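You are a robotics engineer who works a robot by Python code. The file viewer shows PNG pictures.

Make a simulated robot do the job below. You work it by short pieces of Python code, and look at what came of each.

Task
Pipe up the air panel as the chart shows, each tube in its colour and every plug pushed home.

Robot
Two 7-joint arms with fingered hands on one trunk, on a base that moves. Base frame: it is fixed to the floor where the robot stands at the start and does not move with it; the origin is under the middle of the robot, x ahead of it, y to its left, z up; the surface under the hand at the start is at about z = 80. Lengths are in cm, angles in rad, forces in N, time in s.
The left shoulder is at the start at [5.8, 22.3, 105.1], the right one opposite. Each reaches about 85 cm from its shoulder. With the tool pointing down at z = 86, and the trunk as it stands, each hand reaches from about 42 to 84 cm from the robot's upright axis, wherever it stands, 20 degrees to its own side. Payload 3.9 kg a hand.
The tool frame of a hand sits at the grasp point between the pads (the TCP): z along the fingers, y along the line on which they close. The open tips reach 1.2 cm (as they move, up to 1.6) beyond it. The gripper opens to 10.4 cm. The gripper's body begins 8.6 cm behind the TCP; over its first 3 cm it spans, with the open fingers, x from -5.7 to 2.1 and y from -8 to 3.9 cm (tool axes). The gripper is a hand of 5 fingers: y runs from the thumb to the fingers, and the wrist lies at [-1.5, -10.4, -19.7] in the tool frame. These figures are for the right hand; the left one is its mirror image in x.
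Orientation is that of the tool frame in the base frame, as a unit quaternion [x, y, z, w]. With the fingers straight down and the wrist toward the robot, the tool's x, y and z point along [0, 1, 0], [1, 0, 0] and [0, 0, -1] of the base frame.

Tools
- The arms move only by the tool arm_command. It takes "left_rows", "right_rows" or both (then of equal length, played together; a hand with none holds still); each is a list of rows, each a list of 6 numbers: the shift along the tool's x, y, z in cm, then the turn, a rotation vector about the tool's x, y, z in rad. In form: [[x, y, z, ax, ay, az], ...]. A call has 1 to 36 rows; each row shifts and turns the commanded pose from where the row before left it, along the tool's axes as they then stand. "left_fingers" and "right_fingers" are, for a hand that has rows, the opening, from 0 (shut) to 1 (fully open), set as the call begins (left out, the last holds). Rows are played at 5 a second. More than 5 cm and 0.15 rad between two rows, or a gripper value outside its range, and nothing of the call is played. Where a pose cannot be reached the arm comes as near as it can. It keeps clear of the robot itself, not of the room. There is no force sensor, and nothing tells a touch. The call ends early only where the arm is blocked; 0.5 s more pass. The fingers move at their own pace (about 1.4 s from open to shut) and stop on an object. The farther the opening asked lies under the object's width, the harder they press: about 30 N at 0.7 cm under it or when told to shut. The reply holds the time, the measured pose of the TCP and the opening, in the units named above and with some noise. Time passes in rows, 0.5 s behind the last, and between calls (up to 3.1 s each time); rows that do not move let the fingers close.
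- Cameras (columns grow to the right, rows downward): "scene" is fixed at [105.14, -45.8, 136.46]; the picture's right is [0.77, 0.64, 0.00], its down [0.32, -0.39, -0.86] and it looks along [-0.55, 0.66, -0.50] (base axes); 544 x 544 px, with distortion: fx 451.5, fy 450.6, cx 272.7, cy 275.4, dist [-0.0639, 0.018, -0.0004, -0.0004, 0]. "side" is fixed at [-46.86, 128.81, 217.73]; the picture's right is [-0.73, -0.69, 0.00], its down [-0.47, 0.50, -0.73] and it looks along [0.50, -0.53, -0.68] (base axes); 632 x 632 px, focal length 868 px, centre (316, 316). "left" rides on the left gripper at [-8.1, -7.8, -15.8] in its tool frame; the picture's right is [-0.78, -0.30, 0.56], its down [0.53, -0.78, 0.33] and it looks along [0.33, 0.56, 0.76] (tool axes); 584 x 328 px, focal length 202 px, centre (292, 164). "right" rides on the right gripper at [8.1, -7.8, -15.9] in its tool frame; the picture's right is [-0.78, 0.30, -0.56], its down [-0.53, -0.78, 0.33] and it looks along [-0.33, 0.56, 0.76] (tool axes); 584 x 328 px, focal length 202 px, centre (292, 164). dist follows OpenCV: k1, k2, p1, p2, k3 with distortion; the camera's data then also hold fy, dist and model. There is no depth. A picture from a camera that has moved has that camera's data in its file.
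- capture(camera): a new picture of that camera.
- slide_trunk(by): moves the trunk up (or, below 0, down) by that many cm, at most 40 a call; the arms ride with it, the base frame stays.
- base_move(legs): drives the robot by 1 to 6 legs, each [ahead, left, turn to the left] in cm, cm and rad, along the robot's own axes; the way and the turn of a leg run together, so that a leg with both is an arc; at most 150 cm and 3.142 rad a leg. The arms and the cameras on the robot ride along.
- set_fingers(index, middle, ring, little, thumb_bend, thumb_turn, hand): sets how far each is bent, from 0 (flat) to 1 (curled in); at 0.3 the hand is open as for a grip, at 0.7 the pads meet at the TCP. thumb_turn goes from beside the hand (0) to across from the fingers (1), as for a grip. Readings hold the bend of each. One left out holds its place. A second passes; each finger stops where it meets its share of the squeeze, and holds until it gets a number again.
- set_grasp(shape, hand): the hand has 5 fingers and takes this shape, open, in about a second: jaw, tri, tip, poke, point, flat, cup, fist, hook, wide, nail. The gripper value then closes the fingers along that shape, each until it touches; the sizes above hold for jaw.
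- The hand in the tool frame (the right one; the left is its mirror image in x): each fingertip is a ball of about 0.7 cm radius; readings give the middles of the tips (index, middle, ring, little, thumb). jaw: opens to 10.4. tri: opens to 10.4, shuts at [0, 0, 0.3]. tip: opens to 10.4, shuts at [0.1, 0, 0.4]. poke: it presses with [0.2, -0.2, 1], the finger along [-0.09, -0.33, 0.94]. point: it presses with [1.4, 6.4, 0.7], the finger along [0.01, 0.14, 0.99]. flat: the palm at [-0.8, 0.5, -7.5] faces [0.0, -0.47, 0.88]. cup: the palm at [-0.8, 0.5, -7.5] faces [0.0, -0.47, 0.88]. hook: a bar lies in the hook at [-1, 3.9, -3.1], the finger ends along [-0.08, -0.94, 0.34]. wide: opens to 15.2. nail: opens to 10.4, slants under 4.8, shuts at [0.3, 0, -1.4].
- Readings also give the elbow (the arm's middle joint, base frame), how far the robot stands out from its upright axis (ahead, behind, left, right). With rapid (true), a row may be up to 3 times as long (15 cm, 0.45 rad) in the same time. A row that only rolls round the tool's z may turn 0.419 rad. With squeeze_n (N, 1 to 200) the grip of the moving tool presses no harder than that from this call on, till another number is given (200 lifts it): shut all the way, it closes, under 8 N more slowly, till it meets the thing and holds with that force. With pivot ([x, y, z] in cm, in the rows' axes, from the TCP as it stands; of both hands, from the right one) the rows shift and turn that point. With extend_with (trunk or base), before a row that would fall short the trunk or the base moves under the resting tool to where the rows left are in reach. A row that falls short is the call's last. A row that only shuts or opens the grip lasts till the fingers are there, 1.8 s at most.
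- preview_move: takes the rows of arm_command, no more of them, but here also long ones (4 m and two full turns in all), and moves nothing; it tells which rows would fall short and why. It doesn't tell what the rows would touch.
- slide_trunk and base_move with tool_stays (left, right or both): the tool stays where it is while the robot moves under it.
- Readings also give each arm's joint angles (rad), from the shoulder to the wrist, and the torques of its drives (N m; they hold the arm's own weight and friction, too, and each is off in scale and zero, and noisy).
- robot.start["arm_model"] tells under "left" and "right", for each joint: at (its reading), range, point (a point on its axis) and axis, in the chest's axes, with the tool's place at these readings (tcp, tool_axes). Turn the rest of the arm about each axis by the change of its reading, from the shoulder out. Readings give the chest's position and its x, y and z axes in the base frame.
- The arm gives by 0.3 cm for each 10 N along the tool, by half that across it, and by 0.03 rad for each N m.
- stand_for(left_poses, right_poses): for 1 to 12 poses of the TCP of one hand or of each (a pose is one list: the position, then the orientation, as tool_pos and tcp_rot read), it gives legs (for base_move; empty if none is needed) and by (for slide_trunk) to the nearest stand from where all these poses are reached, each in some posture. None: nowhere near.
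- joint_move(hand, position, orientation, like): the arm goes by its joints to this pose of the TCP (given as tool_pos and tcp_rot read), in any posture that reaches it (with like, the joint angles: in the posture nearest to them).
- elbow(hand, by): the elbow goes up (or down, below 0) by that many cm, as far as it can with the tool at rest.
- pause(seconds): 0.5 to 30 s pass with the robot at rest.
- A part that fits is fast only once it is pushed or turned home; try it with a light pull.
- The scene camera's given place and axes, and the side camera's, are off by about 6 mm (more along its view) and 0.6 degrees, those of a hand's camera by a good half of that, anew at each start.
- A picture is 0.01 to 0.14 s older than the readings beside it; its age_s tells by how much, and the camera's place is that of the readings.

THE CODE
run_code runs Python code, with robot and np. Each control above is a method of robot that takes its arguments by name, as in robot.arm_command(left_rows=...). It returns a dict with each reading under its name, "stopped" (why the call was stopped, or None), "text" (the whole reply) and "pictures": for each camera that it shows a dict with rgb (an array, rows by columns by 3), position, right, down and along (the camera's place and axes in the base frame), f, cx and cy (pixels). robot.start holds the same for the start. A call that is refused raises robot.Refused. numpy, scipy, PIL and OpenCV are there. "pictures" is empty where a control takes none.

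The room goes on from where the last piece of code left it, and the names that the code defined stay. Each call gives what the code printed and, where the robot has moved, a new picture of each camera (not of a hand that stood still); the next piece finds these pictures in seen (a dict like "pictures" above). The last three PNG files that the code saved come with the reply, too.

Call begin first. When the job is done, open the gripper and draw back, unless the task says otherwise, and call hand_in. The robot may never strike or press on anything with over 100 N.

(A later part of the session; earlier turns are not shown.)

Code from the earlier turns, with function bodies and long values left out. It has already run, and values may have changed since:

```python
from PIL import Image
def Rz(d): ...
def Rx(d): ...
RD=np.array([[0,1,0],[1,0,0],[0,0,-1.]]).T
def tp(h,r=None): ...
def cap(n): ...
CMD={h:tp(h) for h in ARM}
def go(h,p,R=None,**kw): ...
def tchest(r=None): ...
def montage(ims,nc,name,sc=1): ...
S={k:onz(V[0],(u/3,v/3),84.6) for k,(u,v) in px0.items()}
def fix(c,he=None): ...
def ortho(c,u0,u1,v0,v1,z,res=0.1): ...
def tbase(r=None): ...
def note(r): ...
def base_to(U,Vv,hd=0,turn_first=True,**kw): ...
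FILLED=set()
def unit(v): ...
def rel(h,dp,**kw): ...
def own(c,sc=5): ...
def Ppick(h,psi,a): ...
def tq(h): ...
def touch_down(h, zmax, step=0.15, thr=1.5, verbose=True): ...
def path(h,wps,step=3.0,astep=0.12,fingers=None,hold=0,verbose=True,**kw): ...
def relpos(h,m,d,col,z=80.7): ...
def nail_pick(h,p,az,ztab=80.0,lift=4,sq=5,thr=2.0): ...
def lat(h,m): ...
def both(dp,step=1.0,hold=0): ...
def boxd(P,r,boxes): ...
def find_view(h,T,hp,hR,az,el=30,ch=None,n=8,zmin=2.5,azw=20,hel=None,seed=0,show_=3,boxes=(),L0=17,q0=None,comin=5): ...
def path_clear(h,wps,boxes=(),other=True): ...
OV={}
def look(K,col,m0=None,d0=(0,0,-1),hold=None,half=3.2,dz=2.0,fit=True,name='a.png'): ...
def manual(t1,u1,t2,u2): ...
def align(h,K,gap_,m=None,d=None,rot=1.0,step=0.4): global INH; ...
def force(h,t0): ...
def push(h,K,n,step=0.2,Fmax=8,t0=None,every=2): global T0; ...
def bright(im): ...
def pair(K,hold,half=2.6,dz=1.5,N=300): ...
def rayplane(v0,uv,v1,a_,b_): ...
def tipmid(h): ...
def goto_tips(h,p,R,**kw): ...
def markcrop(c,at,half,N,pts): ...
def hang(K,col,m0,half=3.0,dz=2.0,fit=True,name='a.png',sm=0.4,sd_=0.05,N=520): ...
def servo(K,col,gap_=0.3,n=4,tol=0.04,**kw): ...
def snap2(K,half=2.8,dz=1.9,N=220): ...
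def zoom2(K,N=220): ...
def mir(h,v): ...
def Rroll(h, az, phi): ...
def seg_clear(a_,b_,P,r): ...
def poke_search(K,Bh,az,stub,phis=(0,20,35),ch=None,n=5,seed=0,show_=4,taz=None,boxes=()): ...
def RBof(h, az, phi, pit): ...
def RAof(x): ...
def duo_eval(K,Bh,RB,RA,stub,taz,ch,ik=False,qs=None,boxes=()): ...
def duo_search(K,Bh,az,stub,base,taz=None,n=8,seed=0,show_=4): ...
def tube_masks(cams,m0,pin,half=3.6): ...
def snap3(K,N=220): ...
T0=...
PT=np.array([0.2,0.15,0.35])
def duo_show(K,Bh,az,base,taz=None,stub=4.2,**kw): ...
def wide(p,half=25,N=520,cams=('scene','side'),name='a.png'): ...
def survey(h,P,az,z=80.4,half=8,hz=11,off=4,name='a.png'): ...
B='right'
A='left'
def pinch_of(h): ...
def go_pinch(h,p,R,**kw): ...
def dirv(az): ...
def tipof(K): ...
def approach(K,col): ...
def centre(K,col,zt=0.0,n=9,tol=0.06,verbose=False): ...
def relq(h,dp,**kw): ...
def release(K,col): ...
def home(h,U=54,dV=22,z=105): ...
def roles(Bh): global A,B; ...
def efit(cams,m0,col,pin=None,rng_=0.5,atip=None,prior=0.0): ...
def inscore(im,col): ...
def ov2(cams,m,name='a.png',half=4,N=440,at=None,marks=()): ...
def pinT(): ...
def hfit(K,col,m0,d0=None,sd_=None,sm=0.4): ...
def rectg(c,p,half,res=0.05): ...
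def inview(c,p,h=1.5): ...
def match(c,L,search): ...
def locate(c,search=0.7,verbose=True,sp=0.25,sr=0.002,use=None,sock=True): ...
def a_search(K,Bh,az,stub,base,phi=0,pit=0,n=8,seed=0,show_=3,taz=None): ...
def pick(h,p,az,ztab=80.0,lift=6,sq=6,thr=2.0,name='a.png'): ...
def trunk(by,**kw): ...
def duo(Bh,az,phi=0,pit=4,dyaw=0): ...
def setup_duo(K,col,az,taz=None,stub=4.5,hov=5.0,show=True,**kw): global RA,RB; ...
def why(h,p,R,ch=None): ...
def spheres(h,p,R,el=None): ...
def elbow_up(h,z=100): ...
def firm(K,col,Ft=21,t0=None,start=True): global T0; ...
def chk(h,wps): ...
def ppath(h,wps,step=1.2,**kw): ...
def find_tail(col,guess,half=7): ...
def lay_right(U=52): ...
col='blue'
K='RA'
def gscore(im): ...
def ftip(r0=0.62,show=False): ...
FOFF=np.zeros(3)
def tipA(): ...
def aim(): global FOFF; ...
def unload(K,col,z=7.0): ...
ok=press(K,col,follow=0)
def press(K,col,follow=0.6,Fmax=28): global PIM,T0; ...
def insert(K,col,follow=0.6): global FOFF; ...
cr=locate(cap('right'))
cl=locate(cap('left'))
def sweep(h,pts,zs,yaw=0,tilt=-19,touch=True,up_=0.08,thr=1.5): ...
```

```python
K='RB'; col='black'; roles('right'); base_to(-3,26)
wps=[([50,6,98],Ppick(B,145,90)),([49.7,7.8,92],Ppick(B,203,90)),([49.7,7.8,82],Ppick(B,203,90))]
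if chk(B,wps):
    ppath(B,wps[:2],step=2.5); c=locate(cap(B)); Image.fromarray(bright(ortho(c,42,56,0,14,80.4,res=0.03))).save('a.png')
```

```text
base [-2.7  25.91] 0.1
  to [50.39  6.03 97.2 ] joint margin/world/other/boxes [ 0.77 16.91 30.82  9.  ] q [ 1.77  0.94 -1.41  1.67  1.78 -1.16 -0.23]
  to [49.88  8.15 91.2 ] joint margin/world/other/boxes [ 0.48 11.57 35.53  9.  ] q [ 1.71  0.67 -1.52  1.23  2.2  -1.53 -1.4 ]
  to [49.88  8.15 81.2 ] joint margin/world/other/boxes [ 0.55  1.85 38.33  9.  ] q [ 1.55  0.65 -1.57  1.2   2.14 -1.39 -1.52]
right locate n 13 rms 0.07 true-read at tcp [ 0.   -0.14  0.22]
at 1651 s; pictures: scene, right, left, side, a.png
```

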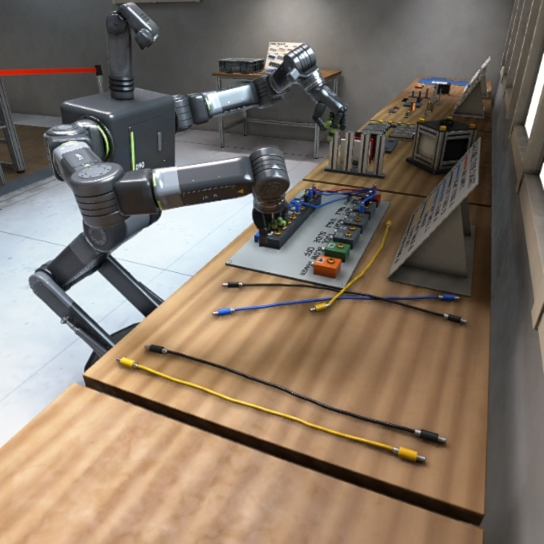

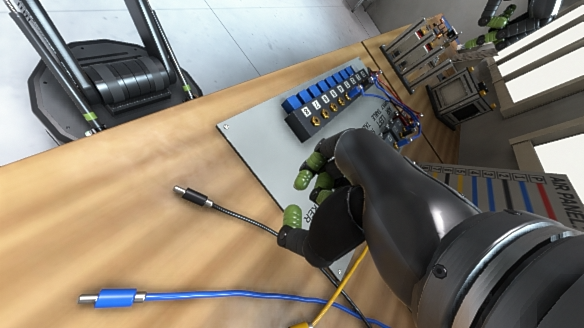

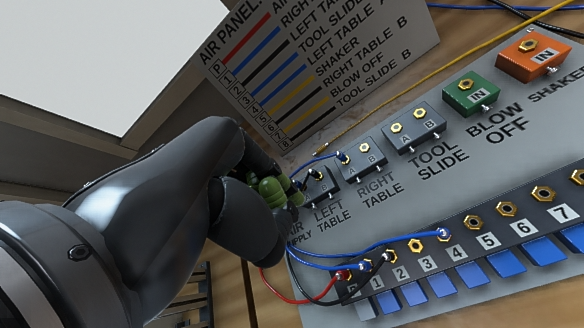

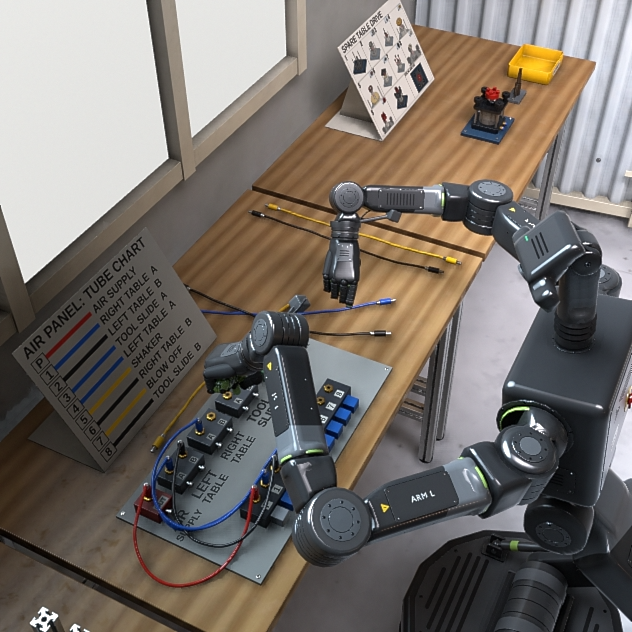

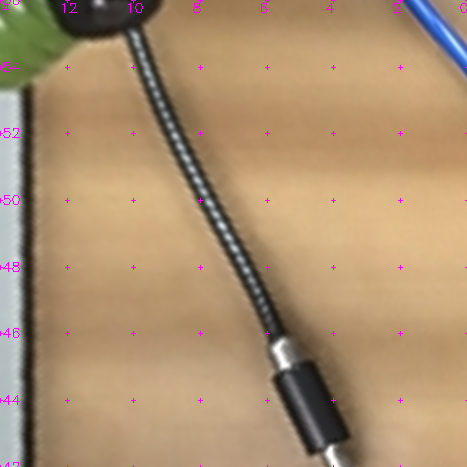

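```python
if pick(B,[49.85,7.85],207,ztab=80.05,name='b.png'):
    ppath(B,[([47,6,89],Ppick(B,190,90))]); base_to(-30,24); print(pinch_of(B))
    i1=ortho(fix(cap('side')),25,98,-35,30,80.5,res=0.125)
    ppath(B,[([26,3,104],Ppick(B,170,90))]); base_to(-18,24); print(pinch_of(B))
    ppath(B,[([42,2,112],RBof(B,135,8,0))])
    montage([i1,ortho(fix(cap('side')),25,98,-35,30,80.5,res=0.125)],2,'a.png')
```

```text
touch True [-0.05  0.11 -0.02]
base [-30.54  24.52] -0.3
[19.36  3.86 88.82]
base [-18.44  23.96] 0.0
[ 38.56   2.53 103.71]
at 1689 s; pictures: scene, right, left, side, b.png, a.png
```

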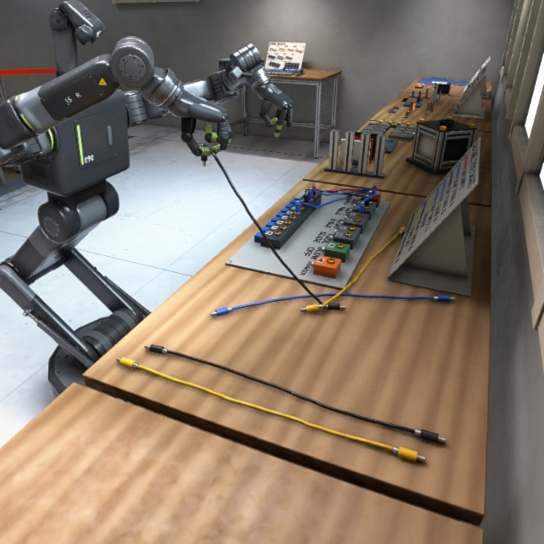

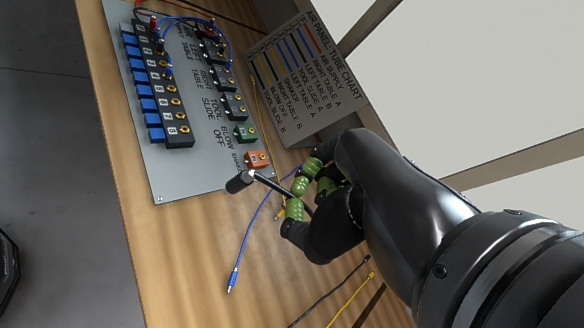

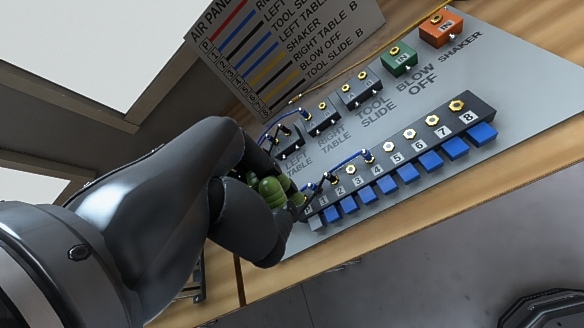

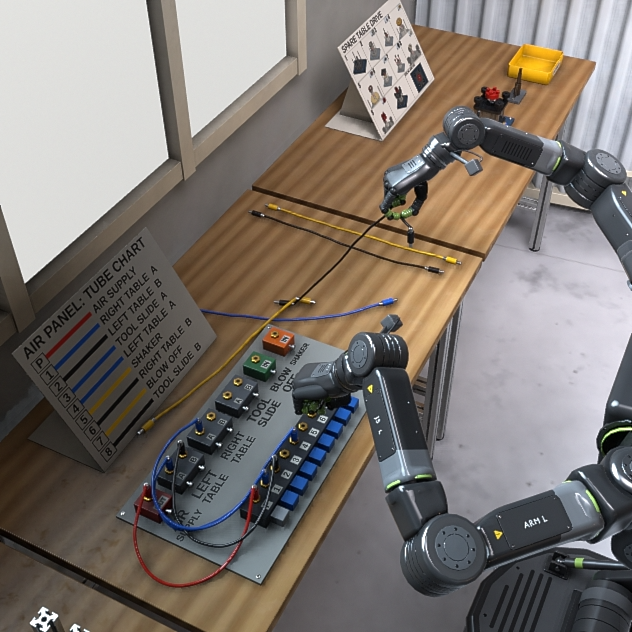

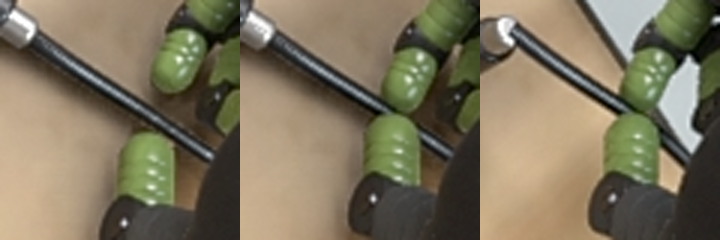

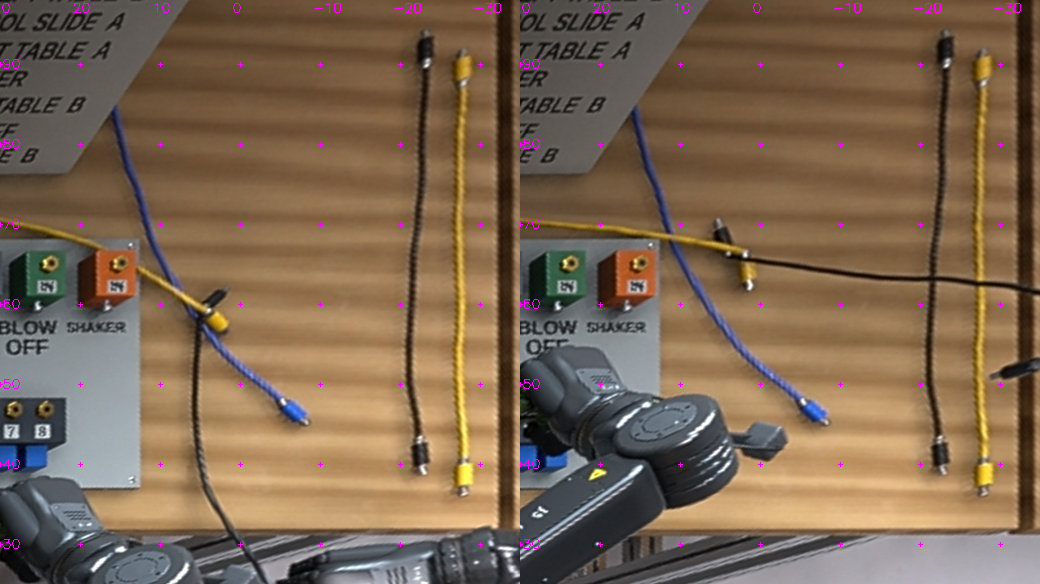

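```python
base_to(-5,24); ppath(B,[([56,1,112],RBof(B,115,12,0))])
trunk(16); note(robot.pause(seconds=1)); print(pinch_of(B))
VS=wide([60,0,95],half=24,N=480)
```

```text
base [-4.85 23.95] -0.3
chest z 125.7
[ 56.02   1.04 127.75]
at 1699 s; pictures: scene, right, left, side, a.png
```

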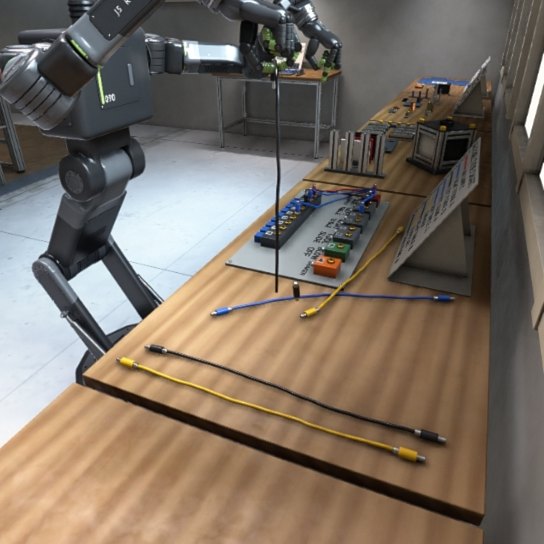

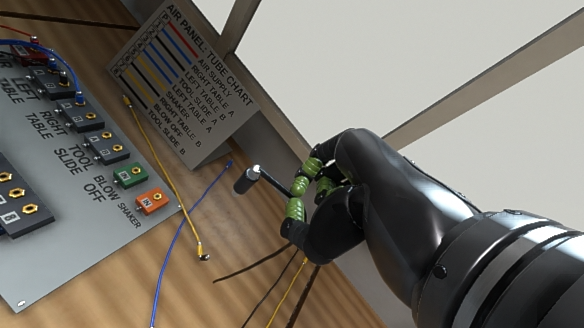

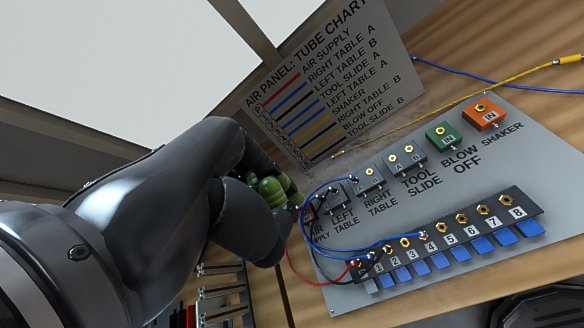

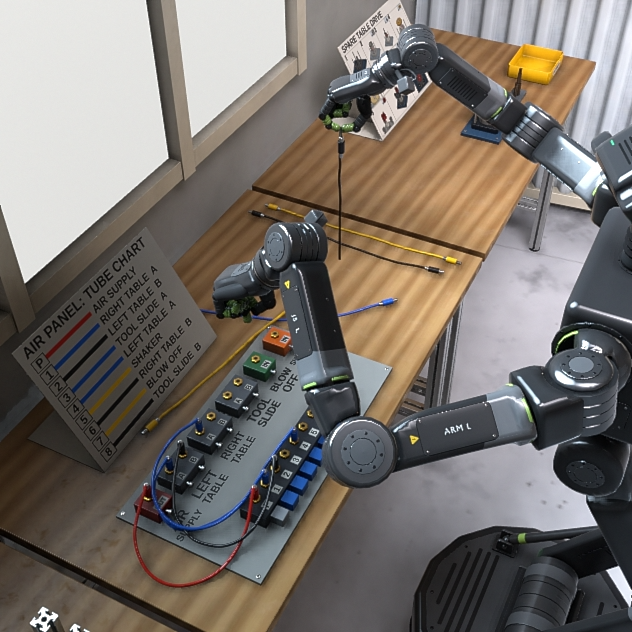

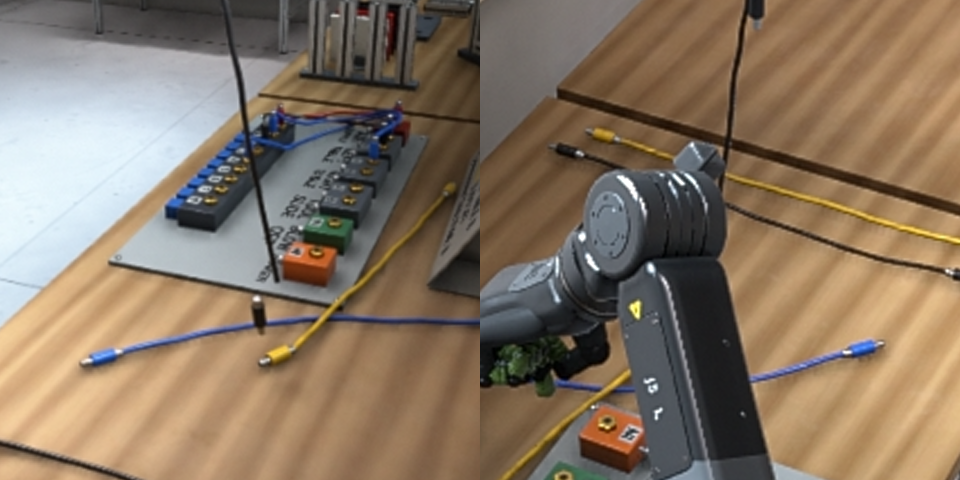

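```python
def lay_left(T,K,az_end,azl=None,wait=20,stubaz=None):
    # hoisted in the right hand: set the tail down at T and lay the tube out to socket K
    T=np.array(T,float); u=unit(np.r_[S[K][:2]-T,0]); azl=np.degrees(np.arctan2(u[1],u[0])) if azl is None else azl; T3=np.r_[T,0]
    ppath(B,[(T3+6.3*dirv(azl)+[0,0,128],RBof(B,azl,14,0))],step=0.5,astep=0.04); note(robot.pause(seconds=wait))
    trunk(-6); ppath(B,[(T3+14*u+[0,0,120],RBof(B,azl,12,0))],step=0.8); trunk(-5); ppath(B,[(T3+22*u+[0,0,115],RBof(B,azl,10,0))],step=0.8)
    trunk(109.4-tchest()[0][2]); print(pinch_of(B)); return T3,u,azl
T3,u,azl=lay_left([43,0],'RB',80)
base_to(-3,36); print(pinch_of(B))
ppath(B,[(T3+36*u+[0,0,105],RBof(B,azl,4,0)),(T3+42*u+[0,0,100],RBof(B,azl+5,0,0))],step=0.8)
base_to(-1,42,tool_stays='right')
Image.fromarray(ortho(fix(cap('scene')),30,80,-15,55,81,res=0.1)).save('b.png')
duo_show('RB','right',78,tbase(),stub=4.6,pit=10)
setup_duo('RB','black',78,taz=73,stub=4.6,pit=10)
```

```text
chest z 119.7
chest z 114.8
chest z 109.2
[ 52.08  20.24 109.82]
base [-2.68 35.58] 0.2
[ 53.98  32.48 109.55]
base [-1.19 42.16] 0.3
RB 78 [-1.19 42.16  0.01] {'mA': 0.6, 'mB': 0.7, 'ez': 99.3, 'tilt': 14.8, 'co': 3.0, 'cw': 2.8, 'vb': 1.1, 'va': 5.4, 'daz': 30.9, 'elA': 36.7, 'elB': 67.7, 'J': 7.2} [ 1.33  0.45 -1.14  1.    2.27 -0.89 -1.12] [ 1.7   0.29 -1.66  1.37  0.98 -1.2   1.49]
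  to [ 64.85  54.28 100.53] joint margin/world/other/boxes [0.49 7.65 8.9  9.  ] q [ 1.47  0.49 -0.9   0.87  2.13 -1.22 -1.  ]
  to [63.82 49.38 95.53] joint margin/world/other/boxes [0.67 6.36 6.64 9.  ] q [ 1.41  0.5  -1.03  1.    2.19 -1.03 -1.02]
fit-prior [-0.1  -0.18  0.83] tip [ 0.05 -0.08  5.67] score 0.69 hinge-pinch [1.26 4.22 1.9 ] n [24, 27]
at 1760 s; pictures: scene, right, left, side, b.png, a.png
```

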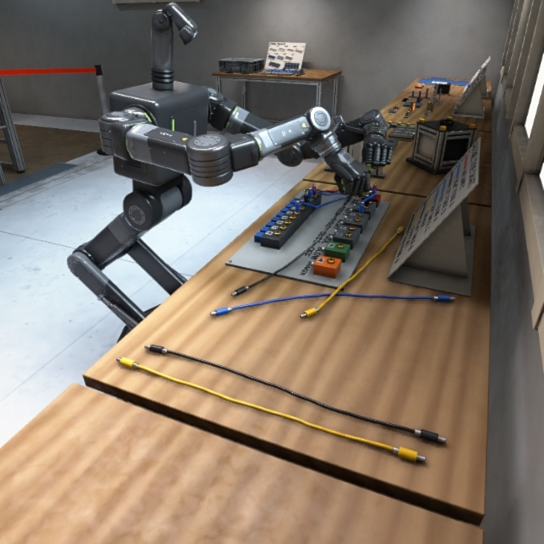

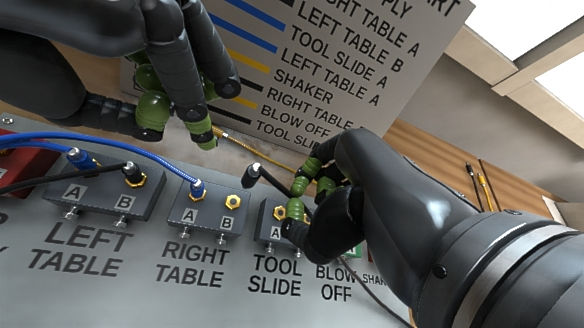

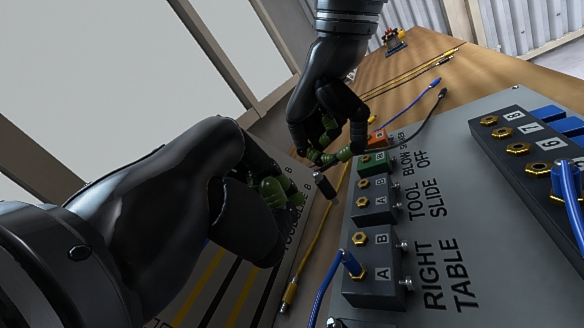

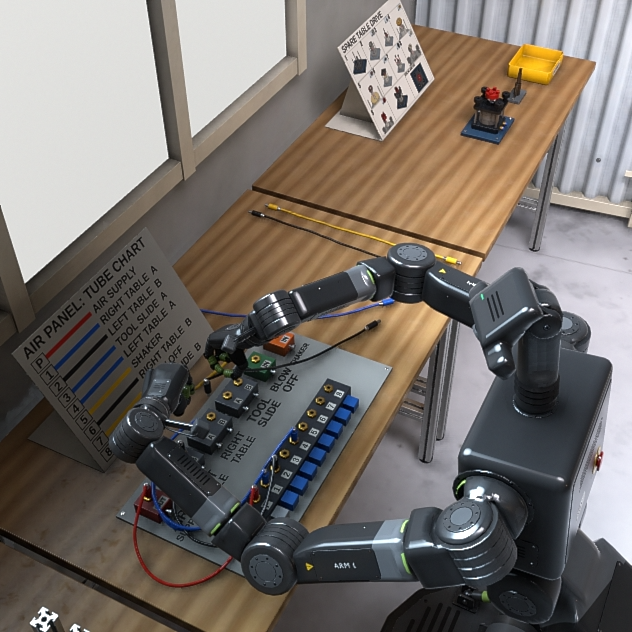

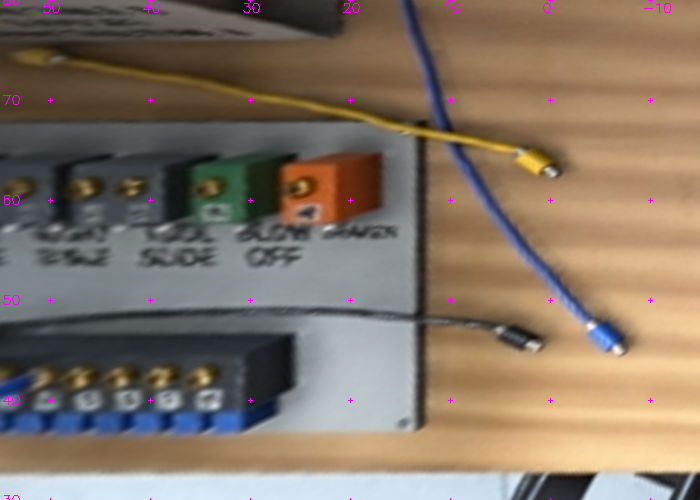

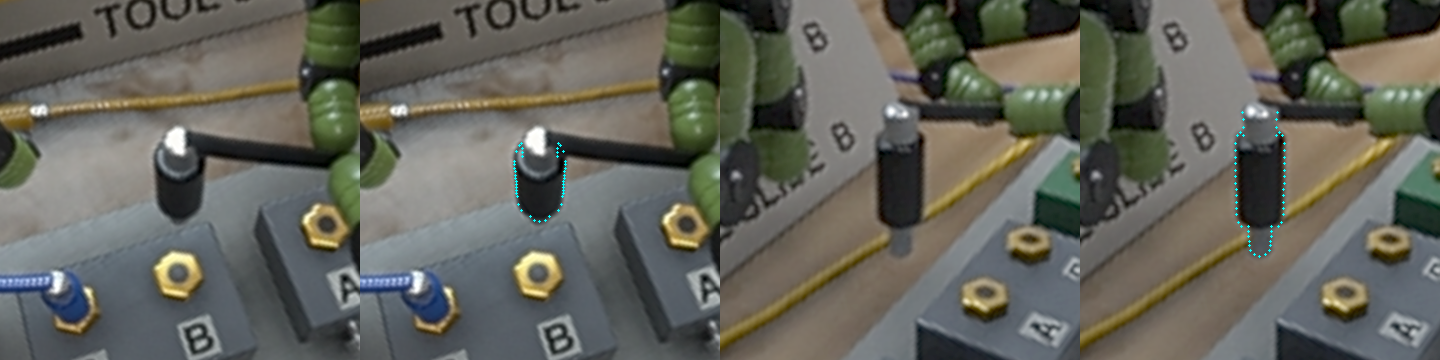

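```python
ok=insert(K,col,follow=0.4); print(ok)
if ok:
    release(K,col); home('left',U=54); home('right',U=54); roles('left'); base_to(-10,-8)
    c=survey('left',[48,8],-110,z=80.5,half=9,name='b.png')
```

```text
elbow [ 31.71  78.5  100.23] [-0.04 -0.05  0.22]
hover tip [ 0.08 -0.04  0.66] A [ 0.06 -0.19  6.72]
centred [ 0.04 -0.02  0.07] after 2
finger offset [-0.15  0.25  0.  ] score 2.3
finger offset [-0.2  0.2 -0. ] score 2.2
start tip [0.   0.02 0.05] A [0.09 0.17 5.93]
F,tip z,A z: [(-0.1, -0.23, 5.35), (0.8, -0.25, 5.25), (1.8, -0.37, 5.04), (2.8, -0.53, 4.85), (4.9, -0.63, 4.83), (4.5, -0.77, 4.59), (6.9, -0.79, 4.37), (9.3, -0.93, 4.4), (12.3, -0.97, 4.33), (12.2, -1.39, 4.03), (14.8, -1.33, 3.94), (17.8, -1.39, 3.97), (21.2, -1.39, 3.86)]
home True free tip [ 0.04  0.04 -1.35]
True
tug: tip [ 0.04 -0.02 -1.33] before -1.35
base [-9.76 -9.14] -0.1
left locate n 4 rms 0.05 true-read at tcp [0.03 0.03 0.07]
at 1811 s; pictures: scene, right, left, side, a.png, b.png
```

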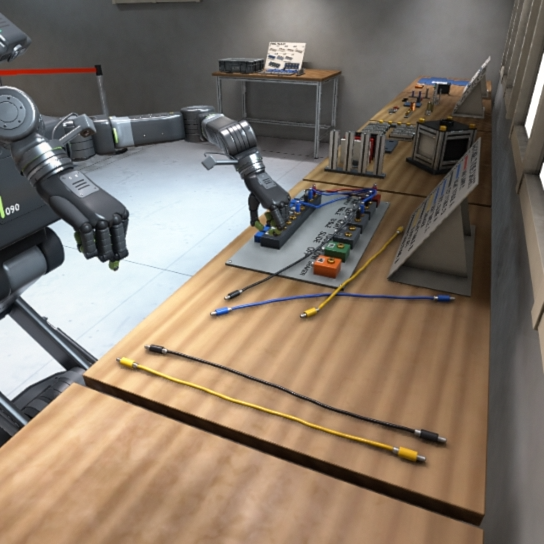

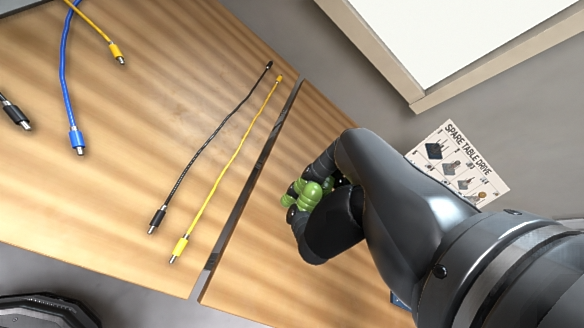

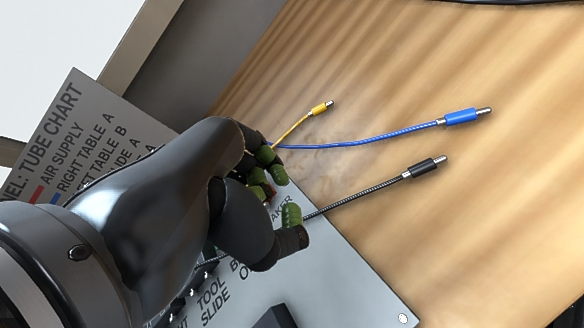

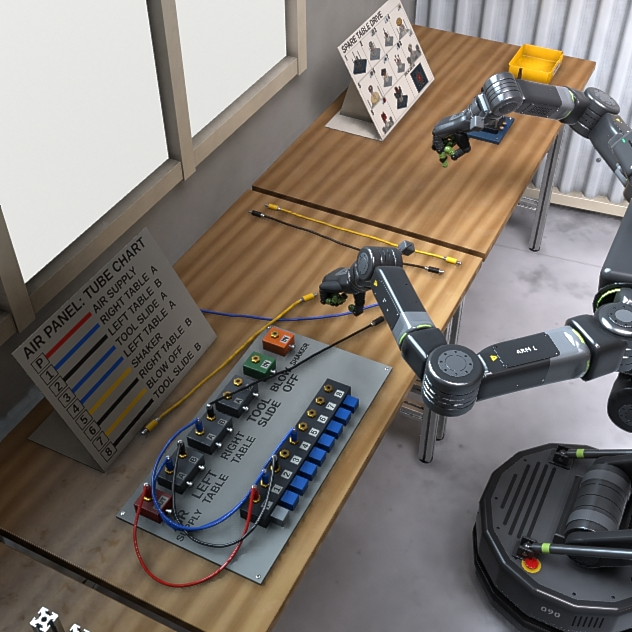

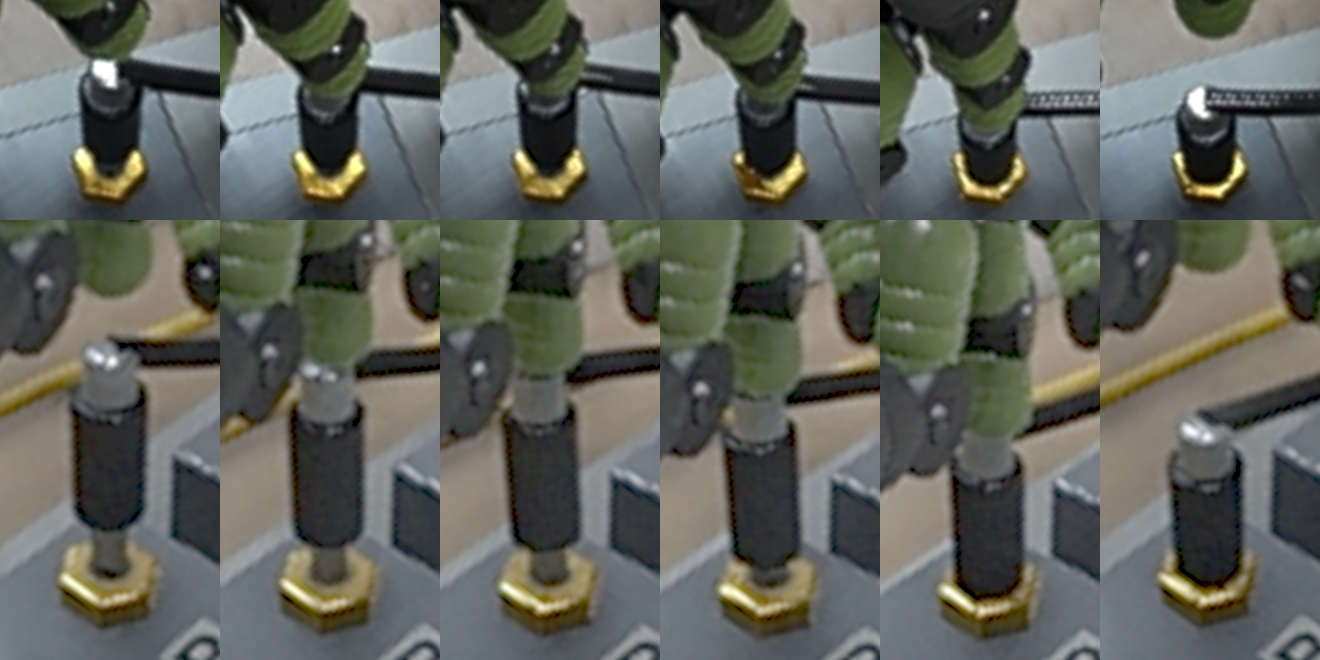

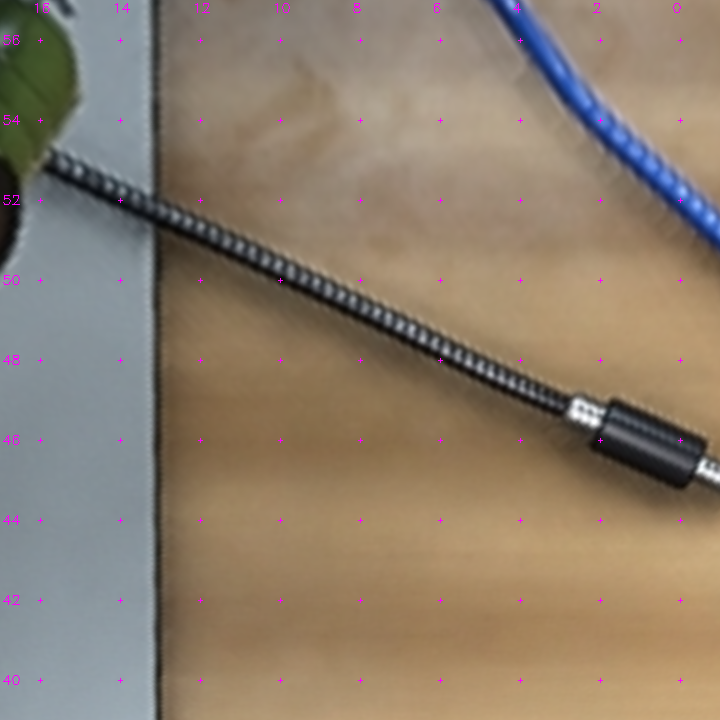

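```python
def pick(h,p,az,ztab=80.0,lift=6,sq=6,thr=2.0,name='a.png',ztube=None):
    Rb=Ppick(h,az,90); G=mir(h,[0.27,-0.05,-1.42]); tgt=np.array([p[0],p[1],ztab+0.65 if ztube is None else ztube+0.3])-Rb@G
    if not go(h,tgt+[0,0,3.5],Rb,verbose=False): return False
    e=tgt+[0,0,3.5]-tp(h)[0]; go(h,CMD[h][0]+0.6*e+[0,0,-2.7],Rb,verbose=False)
    if ztube is None: ok=touch_down(h,1.5,step=0.12,thr=thr,verbose=False)
    else: ok=touch_down(h,max(0.1,(tp(h)[0]-tgt)[2]-0.08),step=0.15,thr=thr,verbose=False)
    print('touch',ok,tp(h)[0]-tgt); seq=[fix(cap(h))]
    if (tp(h)[0]-tgt)[2]>0.55: print('touched early; not closing'); rel(h,[0,0,3],verbose=False); montage([own(c,4) for c in seq],1,name); return False
    note(robot.arm_command(**{h+'_rows':[[0.]*6],h+'_fingers':0.0},squeeze_n=sq)); note(robot.pause(seconds=0.6)); seq.append(fix(cap(h)))
    rel(h,[0,0,lift],step=0.8,verbose=False); seq.append(fix(cap(h)))
    montage([own(c,3) for c in seq],3,name); return True
K='6'
duo_show('6','left',-100,[-16,33,0],stub=4.6,pit=6)
if pick(B,[48.75,6.85],-115,ztube=80.8,name='b.png'):
    ppath(B,[([48,12,102],Ppick(B,-105,90))])
    base_to(-13,8); ppath(B,[([46,32,107],RBof(B,-95,4,0))]); print(pinch_of(B))
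    base_to(-15,16); ppath(B,[([46,40,101],RBof(B,-95,0,0))])
    base_to(-16,33,tool_stays='left')
    setup_duo(K,col,-95,stub=4.6,pit=6)
```

```text
6 -100 [-16, 33, 0] {'mA': 0.6, 'mB': 0.9, 'ez': 108.5, 'tilt': 15.3, 'co': 2.6, 'cw': 2.4, 'vb': 1.2, 'va': 5.4, 'daz': 29.1, 'elA': 36.4, 'elB': 66.6, 'J': 7.0} [ 1.73  0.54 -1.94  1.51  1.02  0.03  0.73] [ 1.67  0.5  -1.6   1.47  1.11 -1.03  0.96]
touch False [-0.02  0.03  0.01]
base [-13.08   7.9 ] -0.4
[ 46.  32. 107.]
base [-14.98  15.94] -0.1
base [-15.96  33.17] 0.1
  to [ 44.44  25.98 100.52] joint margin/world/other/boxes [ 0.67 14.94  7.98  9.  ] q [ 1.52  0.77 -1.25  1.55  1.98 -0.6  -0.44]
  to [44.87 30.96 95.52] joint margin/world/other/boxes [0.9  9.94 6.18 9.  ] q [ 1.52  0.67 -1.4   1.53  1.95 -0.43 -0.43]
fit-prior [-0.73  0.16 -0.06] tip [-0.7   0.27  5.05] score 0.65 hinge-pinch [-1.15 -4.61  0.75] n [22, 26]
at 1842 s; pictures: scene, right, left, side, b.png, a.png
```

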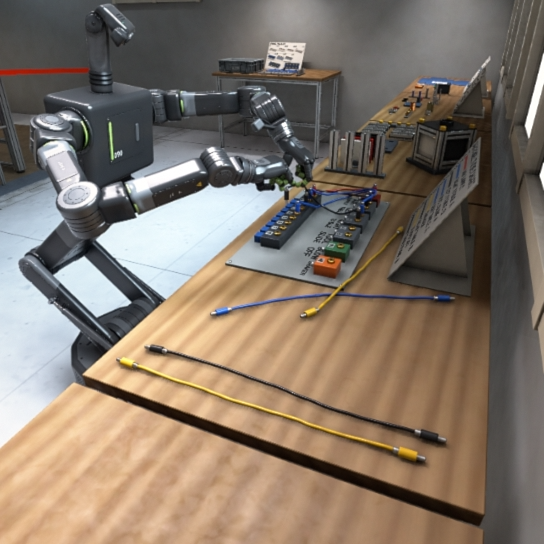

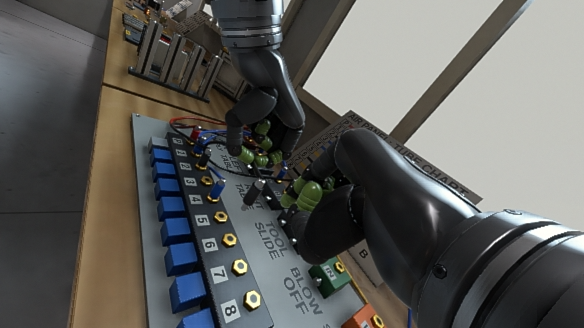

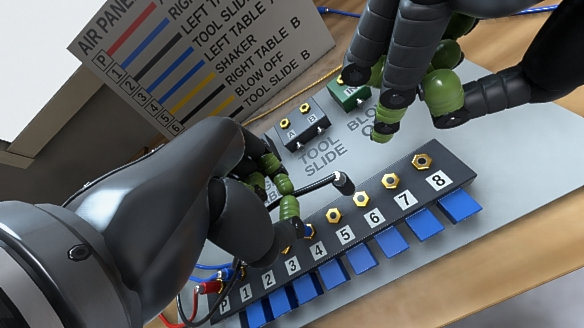

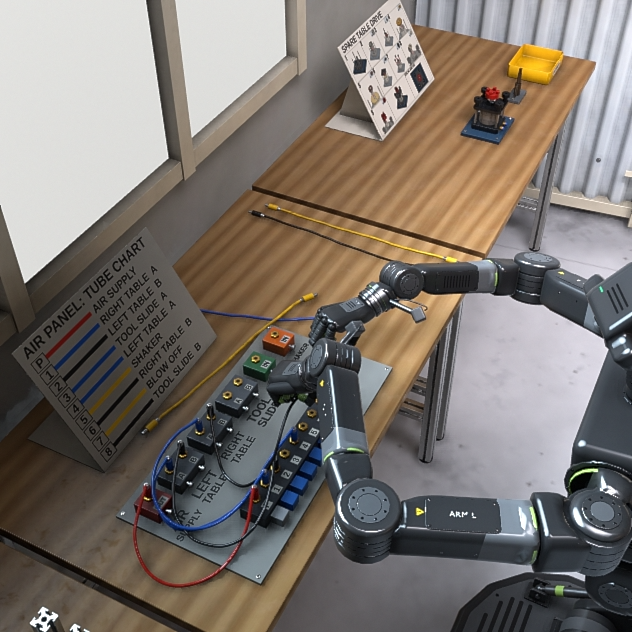

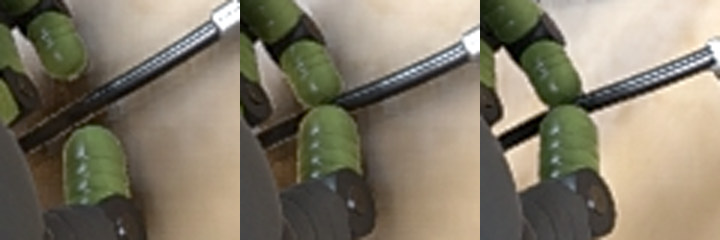

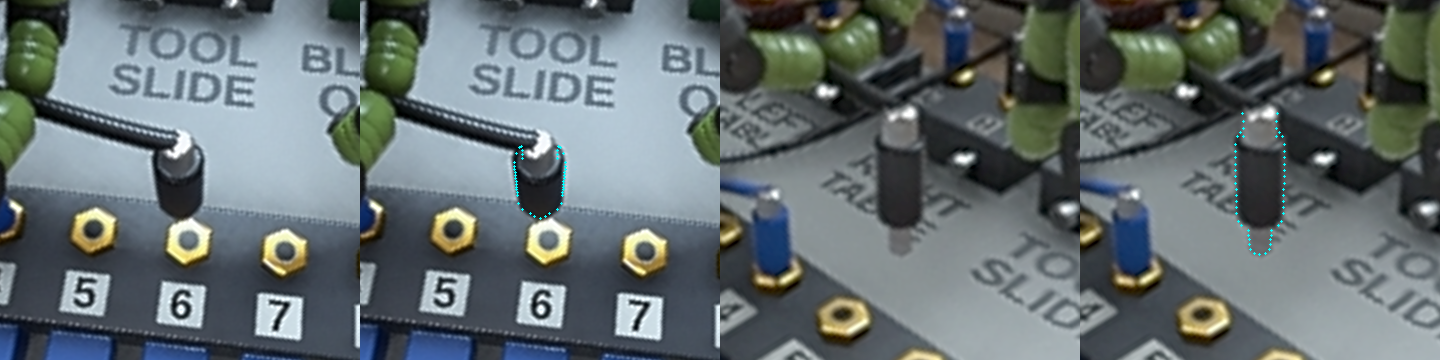

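```python
rel(A,[0,-4,4],verbose=False)
if setup_duo(K,col,-72,taz=-78,stub=4.7,pit=6,show=False):
    ok=insert(K,col,follow=0.3); print(ok)
```

```text
to [ 48.15  26.42 100.52] joint margin/world/other/boxes [ 0.71 14.44  6.01  9.  ] q [ 1.49  0.39 -0.91  0.83  2.15 -1.29 -1.05]
  to [46.61 31.18 95.52] joint margin/world/other/boxes [0.65 9.94 6.25 9.  ] q [ 1.42  0.39 -1.04  0.97  2.22 -1.1  -1.06]
fit-prior [-0.47 -0.06  0.1 ] tip [-0.54  0.18  5.15] score 0.64 hinge-pinch [ 0.65 -4.65  0.75] n [19, 25]
elbow [ 18.48  -0.06 100.85] [ 0.01  0.18 -0.03]
hover tip [0.14 0.06 0.4 ] A [ 0.01 -0.23  6.77]
centred [ 0.04 -0.01 -0.09] after 2
finger offset [ 0.05 -0.05  0.15] score 2.3
finger offset [-0.05  0.    0.  ] score 2.3
start tip [ 0.02 -0.03 -0.07] A [0.1  0.07 6.04]
F,tip z,A z: [(0.2, -0.17, 5.67), (0.9, -0.29, 5.49), (2.3, -0.39, 5.15), (3.3, -0.67, 5.06), (5.4, -0.75, 5.02), (4.7, -0.87, 4.51), (6.8, -0.77, 4.49), (9.4, -0.83, 4.48), (12.6, -0.99, 4.53), (14.5, -1.01, 4.41), (17.2, -1.05, 4.21), (16.6, -1.43, 3.98), (17.9, -1.45, 3.89), (21.7, -1.49, 3.77)]
home True free tip [ 0.04  0.06 -1.35]
True
at 1870 s; pictures: scene, right, left, side, a.png
```

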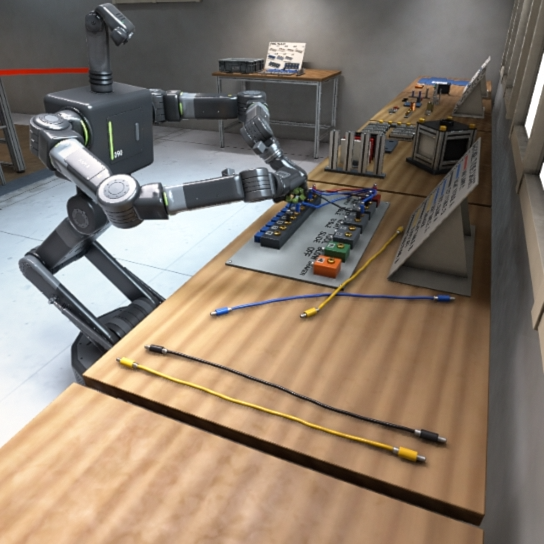

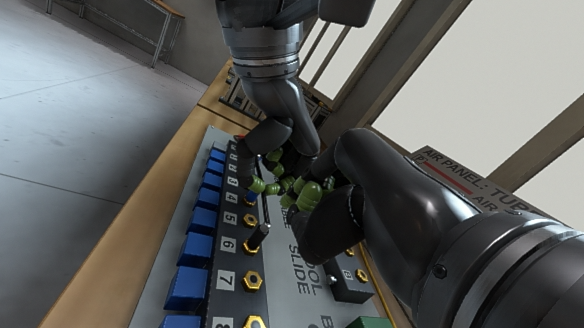

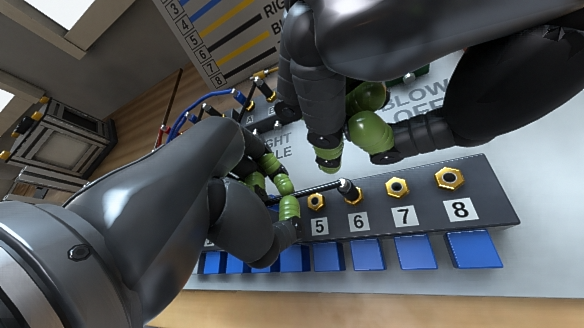

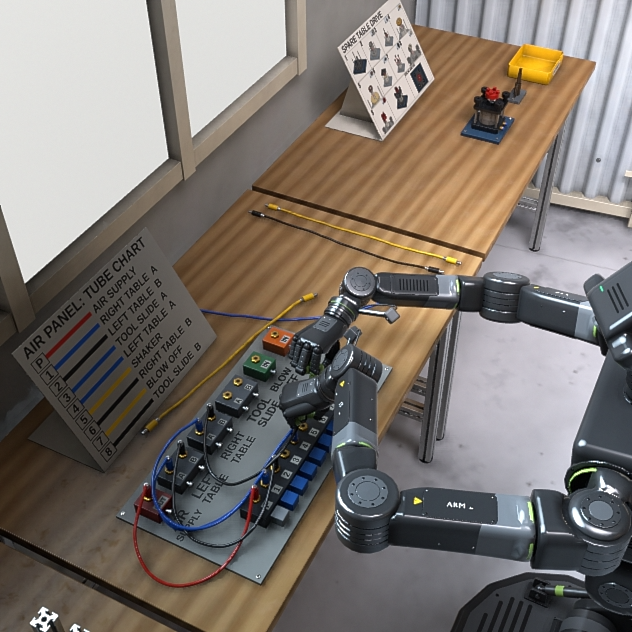

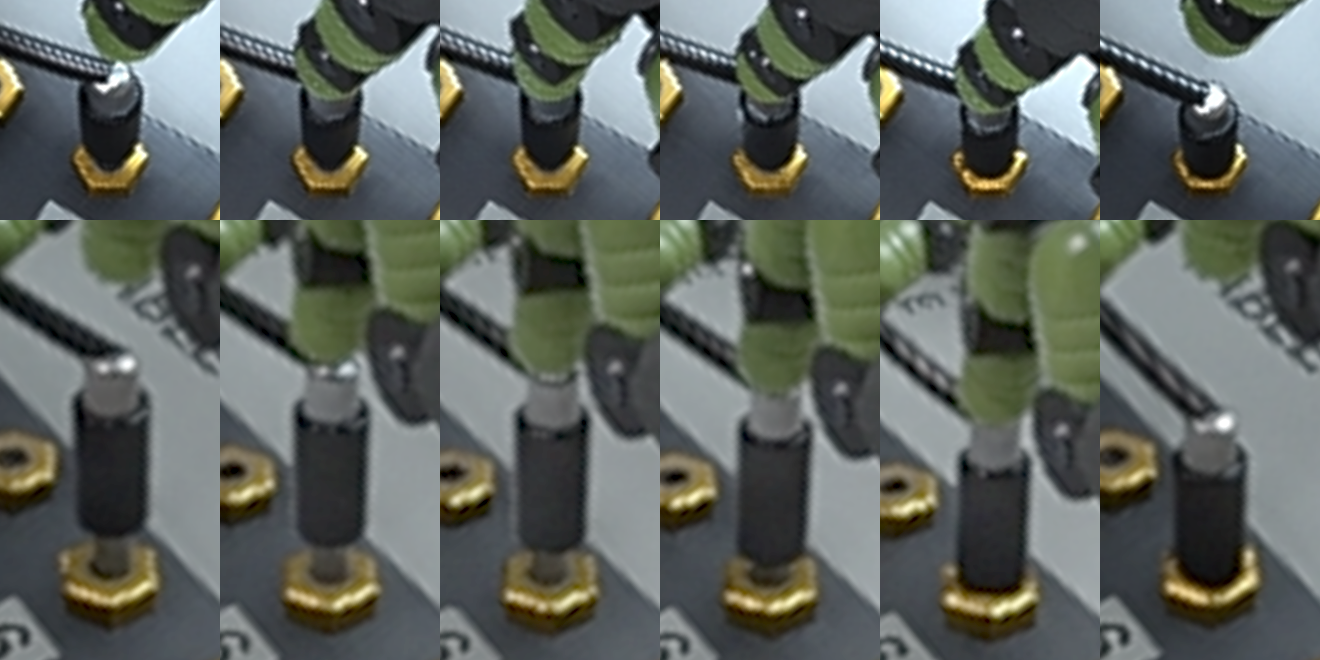

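```python
def release(K,col,swing=0):
    FILLED.add(K); z0=tipof(K)[2]; away=unit(np.r_[(S[K]-pinch_of(B))[:2],0])
    rel(A,away*3+[0,0,4],step=1.5,verbose=False)
    rel(B,[0,0,2.2],step=0.6,verbose=False); hfit(K,col,OV['m']); print('tug: tip',tipof(K),'before',round(z0,2))
    rel(A,away*6+[0,0,4],step=2,verbose=False); rel(B,[0,0,-1.4],step=0.7,verbose=False)
    if swing:
        p,R=CMD[B]; wps=[(S[K]+Rz(swing*t)@(p-S[K]),Rz(swing*t)@R) for t in (0.33,0.66,1)]
        if path_clear(B,wps[-1:]): path(B,wps,step=0.6,verbose=False)
    note(robot.arm_command(**{B+'_rows':[[0.]*6]*4,B+'_fingers':0.2}))
    rel(B,[0,0,5],step=1.0,verbose=False); rel(B,-away*3+[0,0,6],step=2,verbose=False)
def topview(z=86,name='a.png',box=(36,70,12,66)):
    ims=[bright(ortho(locate(cap(hh),verbose=False),*box,z,res=0.07)) for hh in ('left','right')]; Image.fromarray(np.hstack(ims)).save(name)
release(K,col,swing=25); home('left',U=62,dV=28,z=102); home('right',U=62,dV=10,z=102); roles('right'); topview(86.5)
```

```text
tug: tip [-0.04  0.14 -1.33] before -1.35
  to [42.83 39.27 88.53] joint margin/world/other/boxes [0.49 1.54 2.73 9.  ] q [ 1.91  0.25 -1.89  1.51  1.17 -1.52  2.08]
at 1894 s; pictures: scene, right, left, side, a.png
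```

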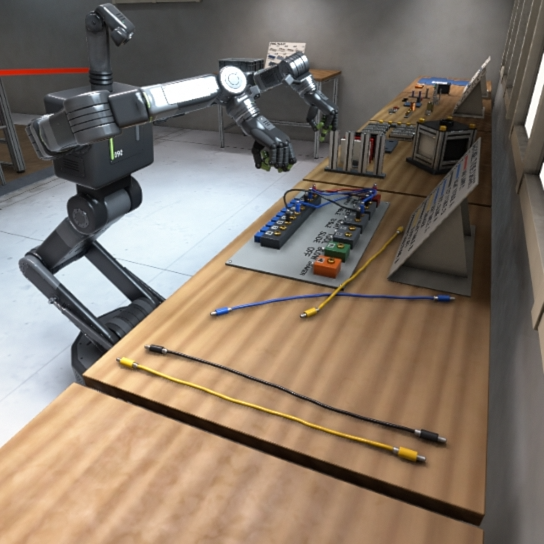

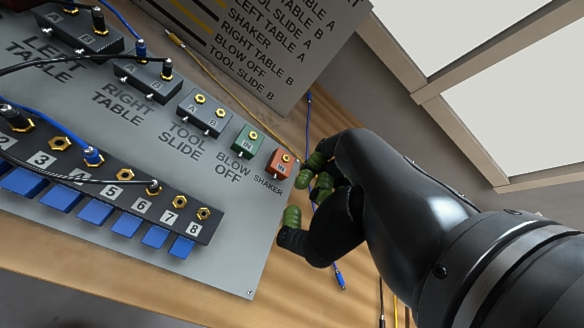

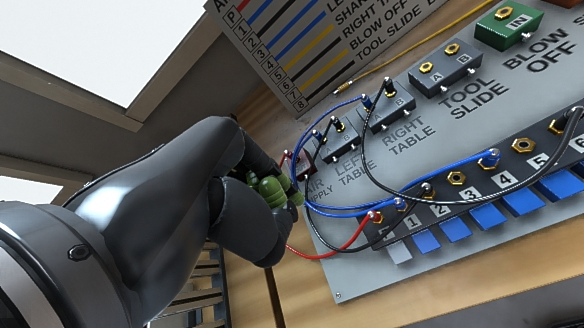

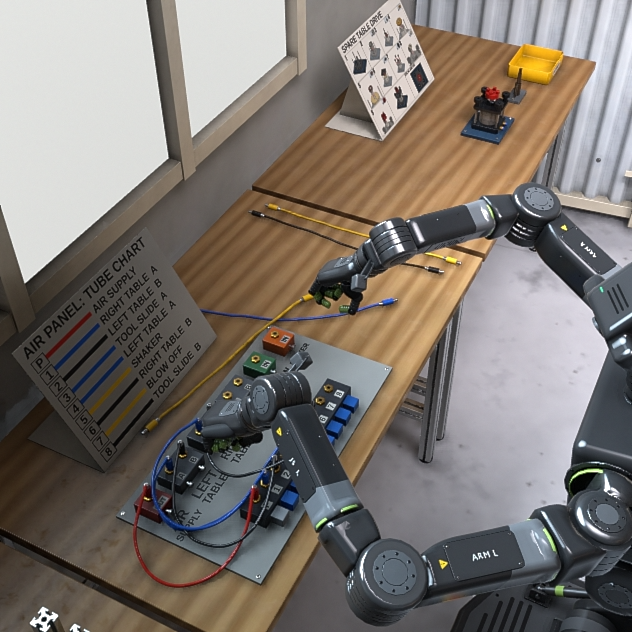

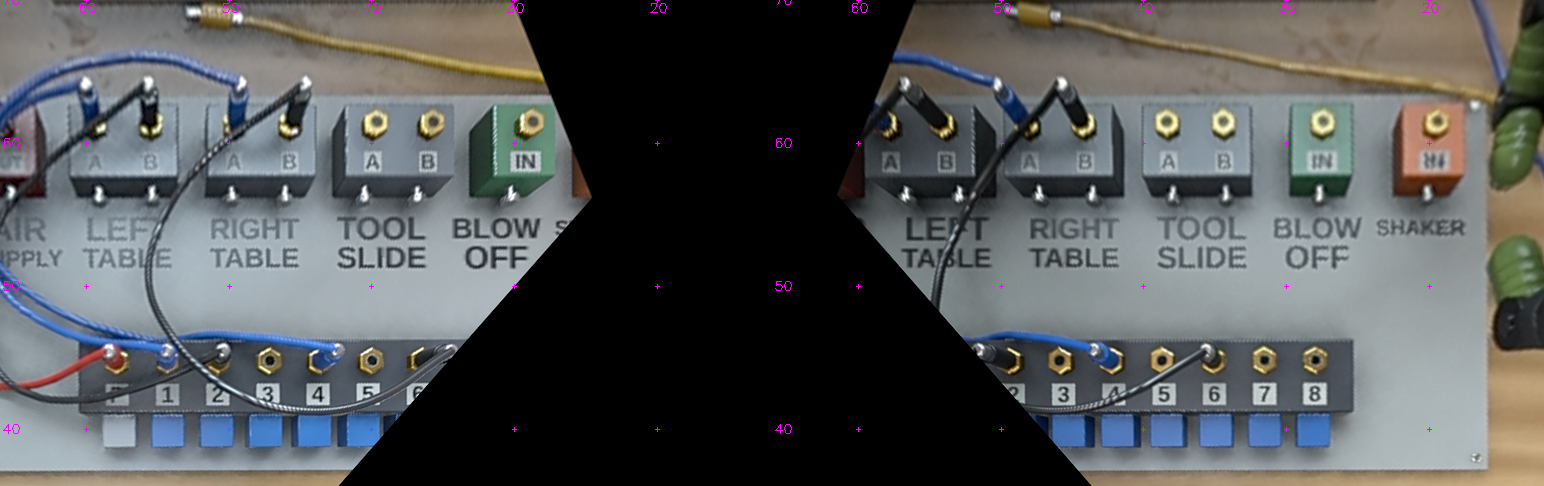

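```python
K='3'; col='blue'; home('left',U=54); base_to(-2,12)
wps=[([51,-3,98],Ppick(B,155,90)),([52,-2,92],Ppick(B,218,90)),([52,-2,82],Ppick(B,218,90))]
if chk(B,wps):
    ppath(B,wps[:2],step=2.5); c=locate(cap(B)); Image.fromarray(bright(ortho(c,44,58,-9,5,80.4,res=0.03))).save('a.png')
```

```text
base [-2.  12.1] -0.2
  to [51.38 -2.9  97.2 ] joint margin/world/other/boxes [ 0.77 17.85 13.28  9.  ] q [ 1.75  0.81 -1.41  1.6   1.84 -1.17 -0.36]
  to [52.08 -1.62 91.2 ] joint margin/world/other/boxes [ 0.35 11.85 27.67  9.  ] q [ 1.74  0.44 -1.6   0.99  2.25 -1.66 -1.66]
  to [52.08 -1.62 81.2 ] joint margin/world/other/boxes [ 0.41  1.85 30.54  9.  ] q [ 1.57  0.42 -1.61  0.95  2.17 -1.54 -1.76]
right locate n 5 rms 0.06 true-read at tcp [-0.11 -0.18  0.29]
at 1903 s; pictures: scene, right, left, side, a.png
```

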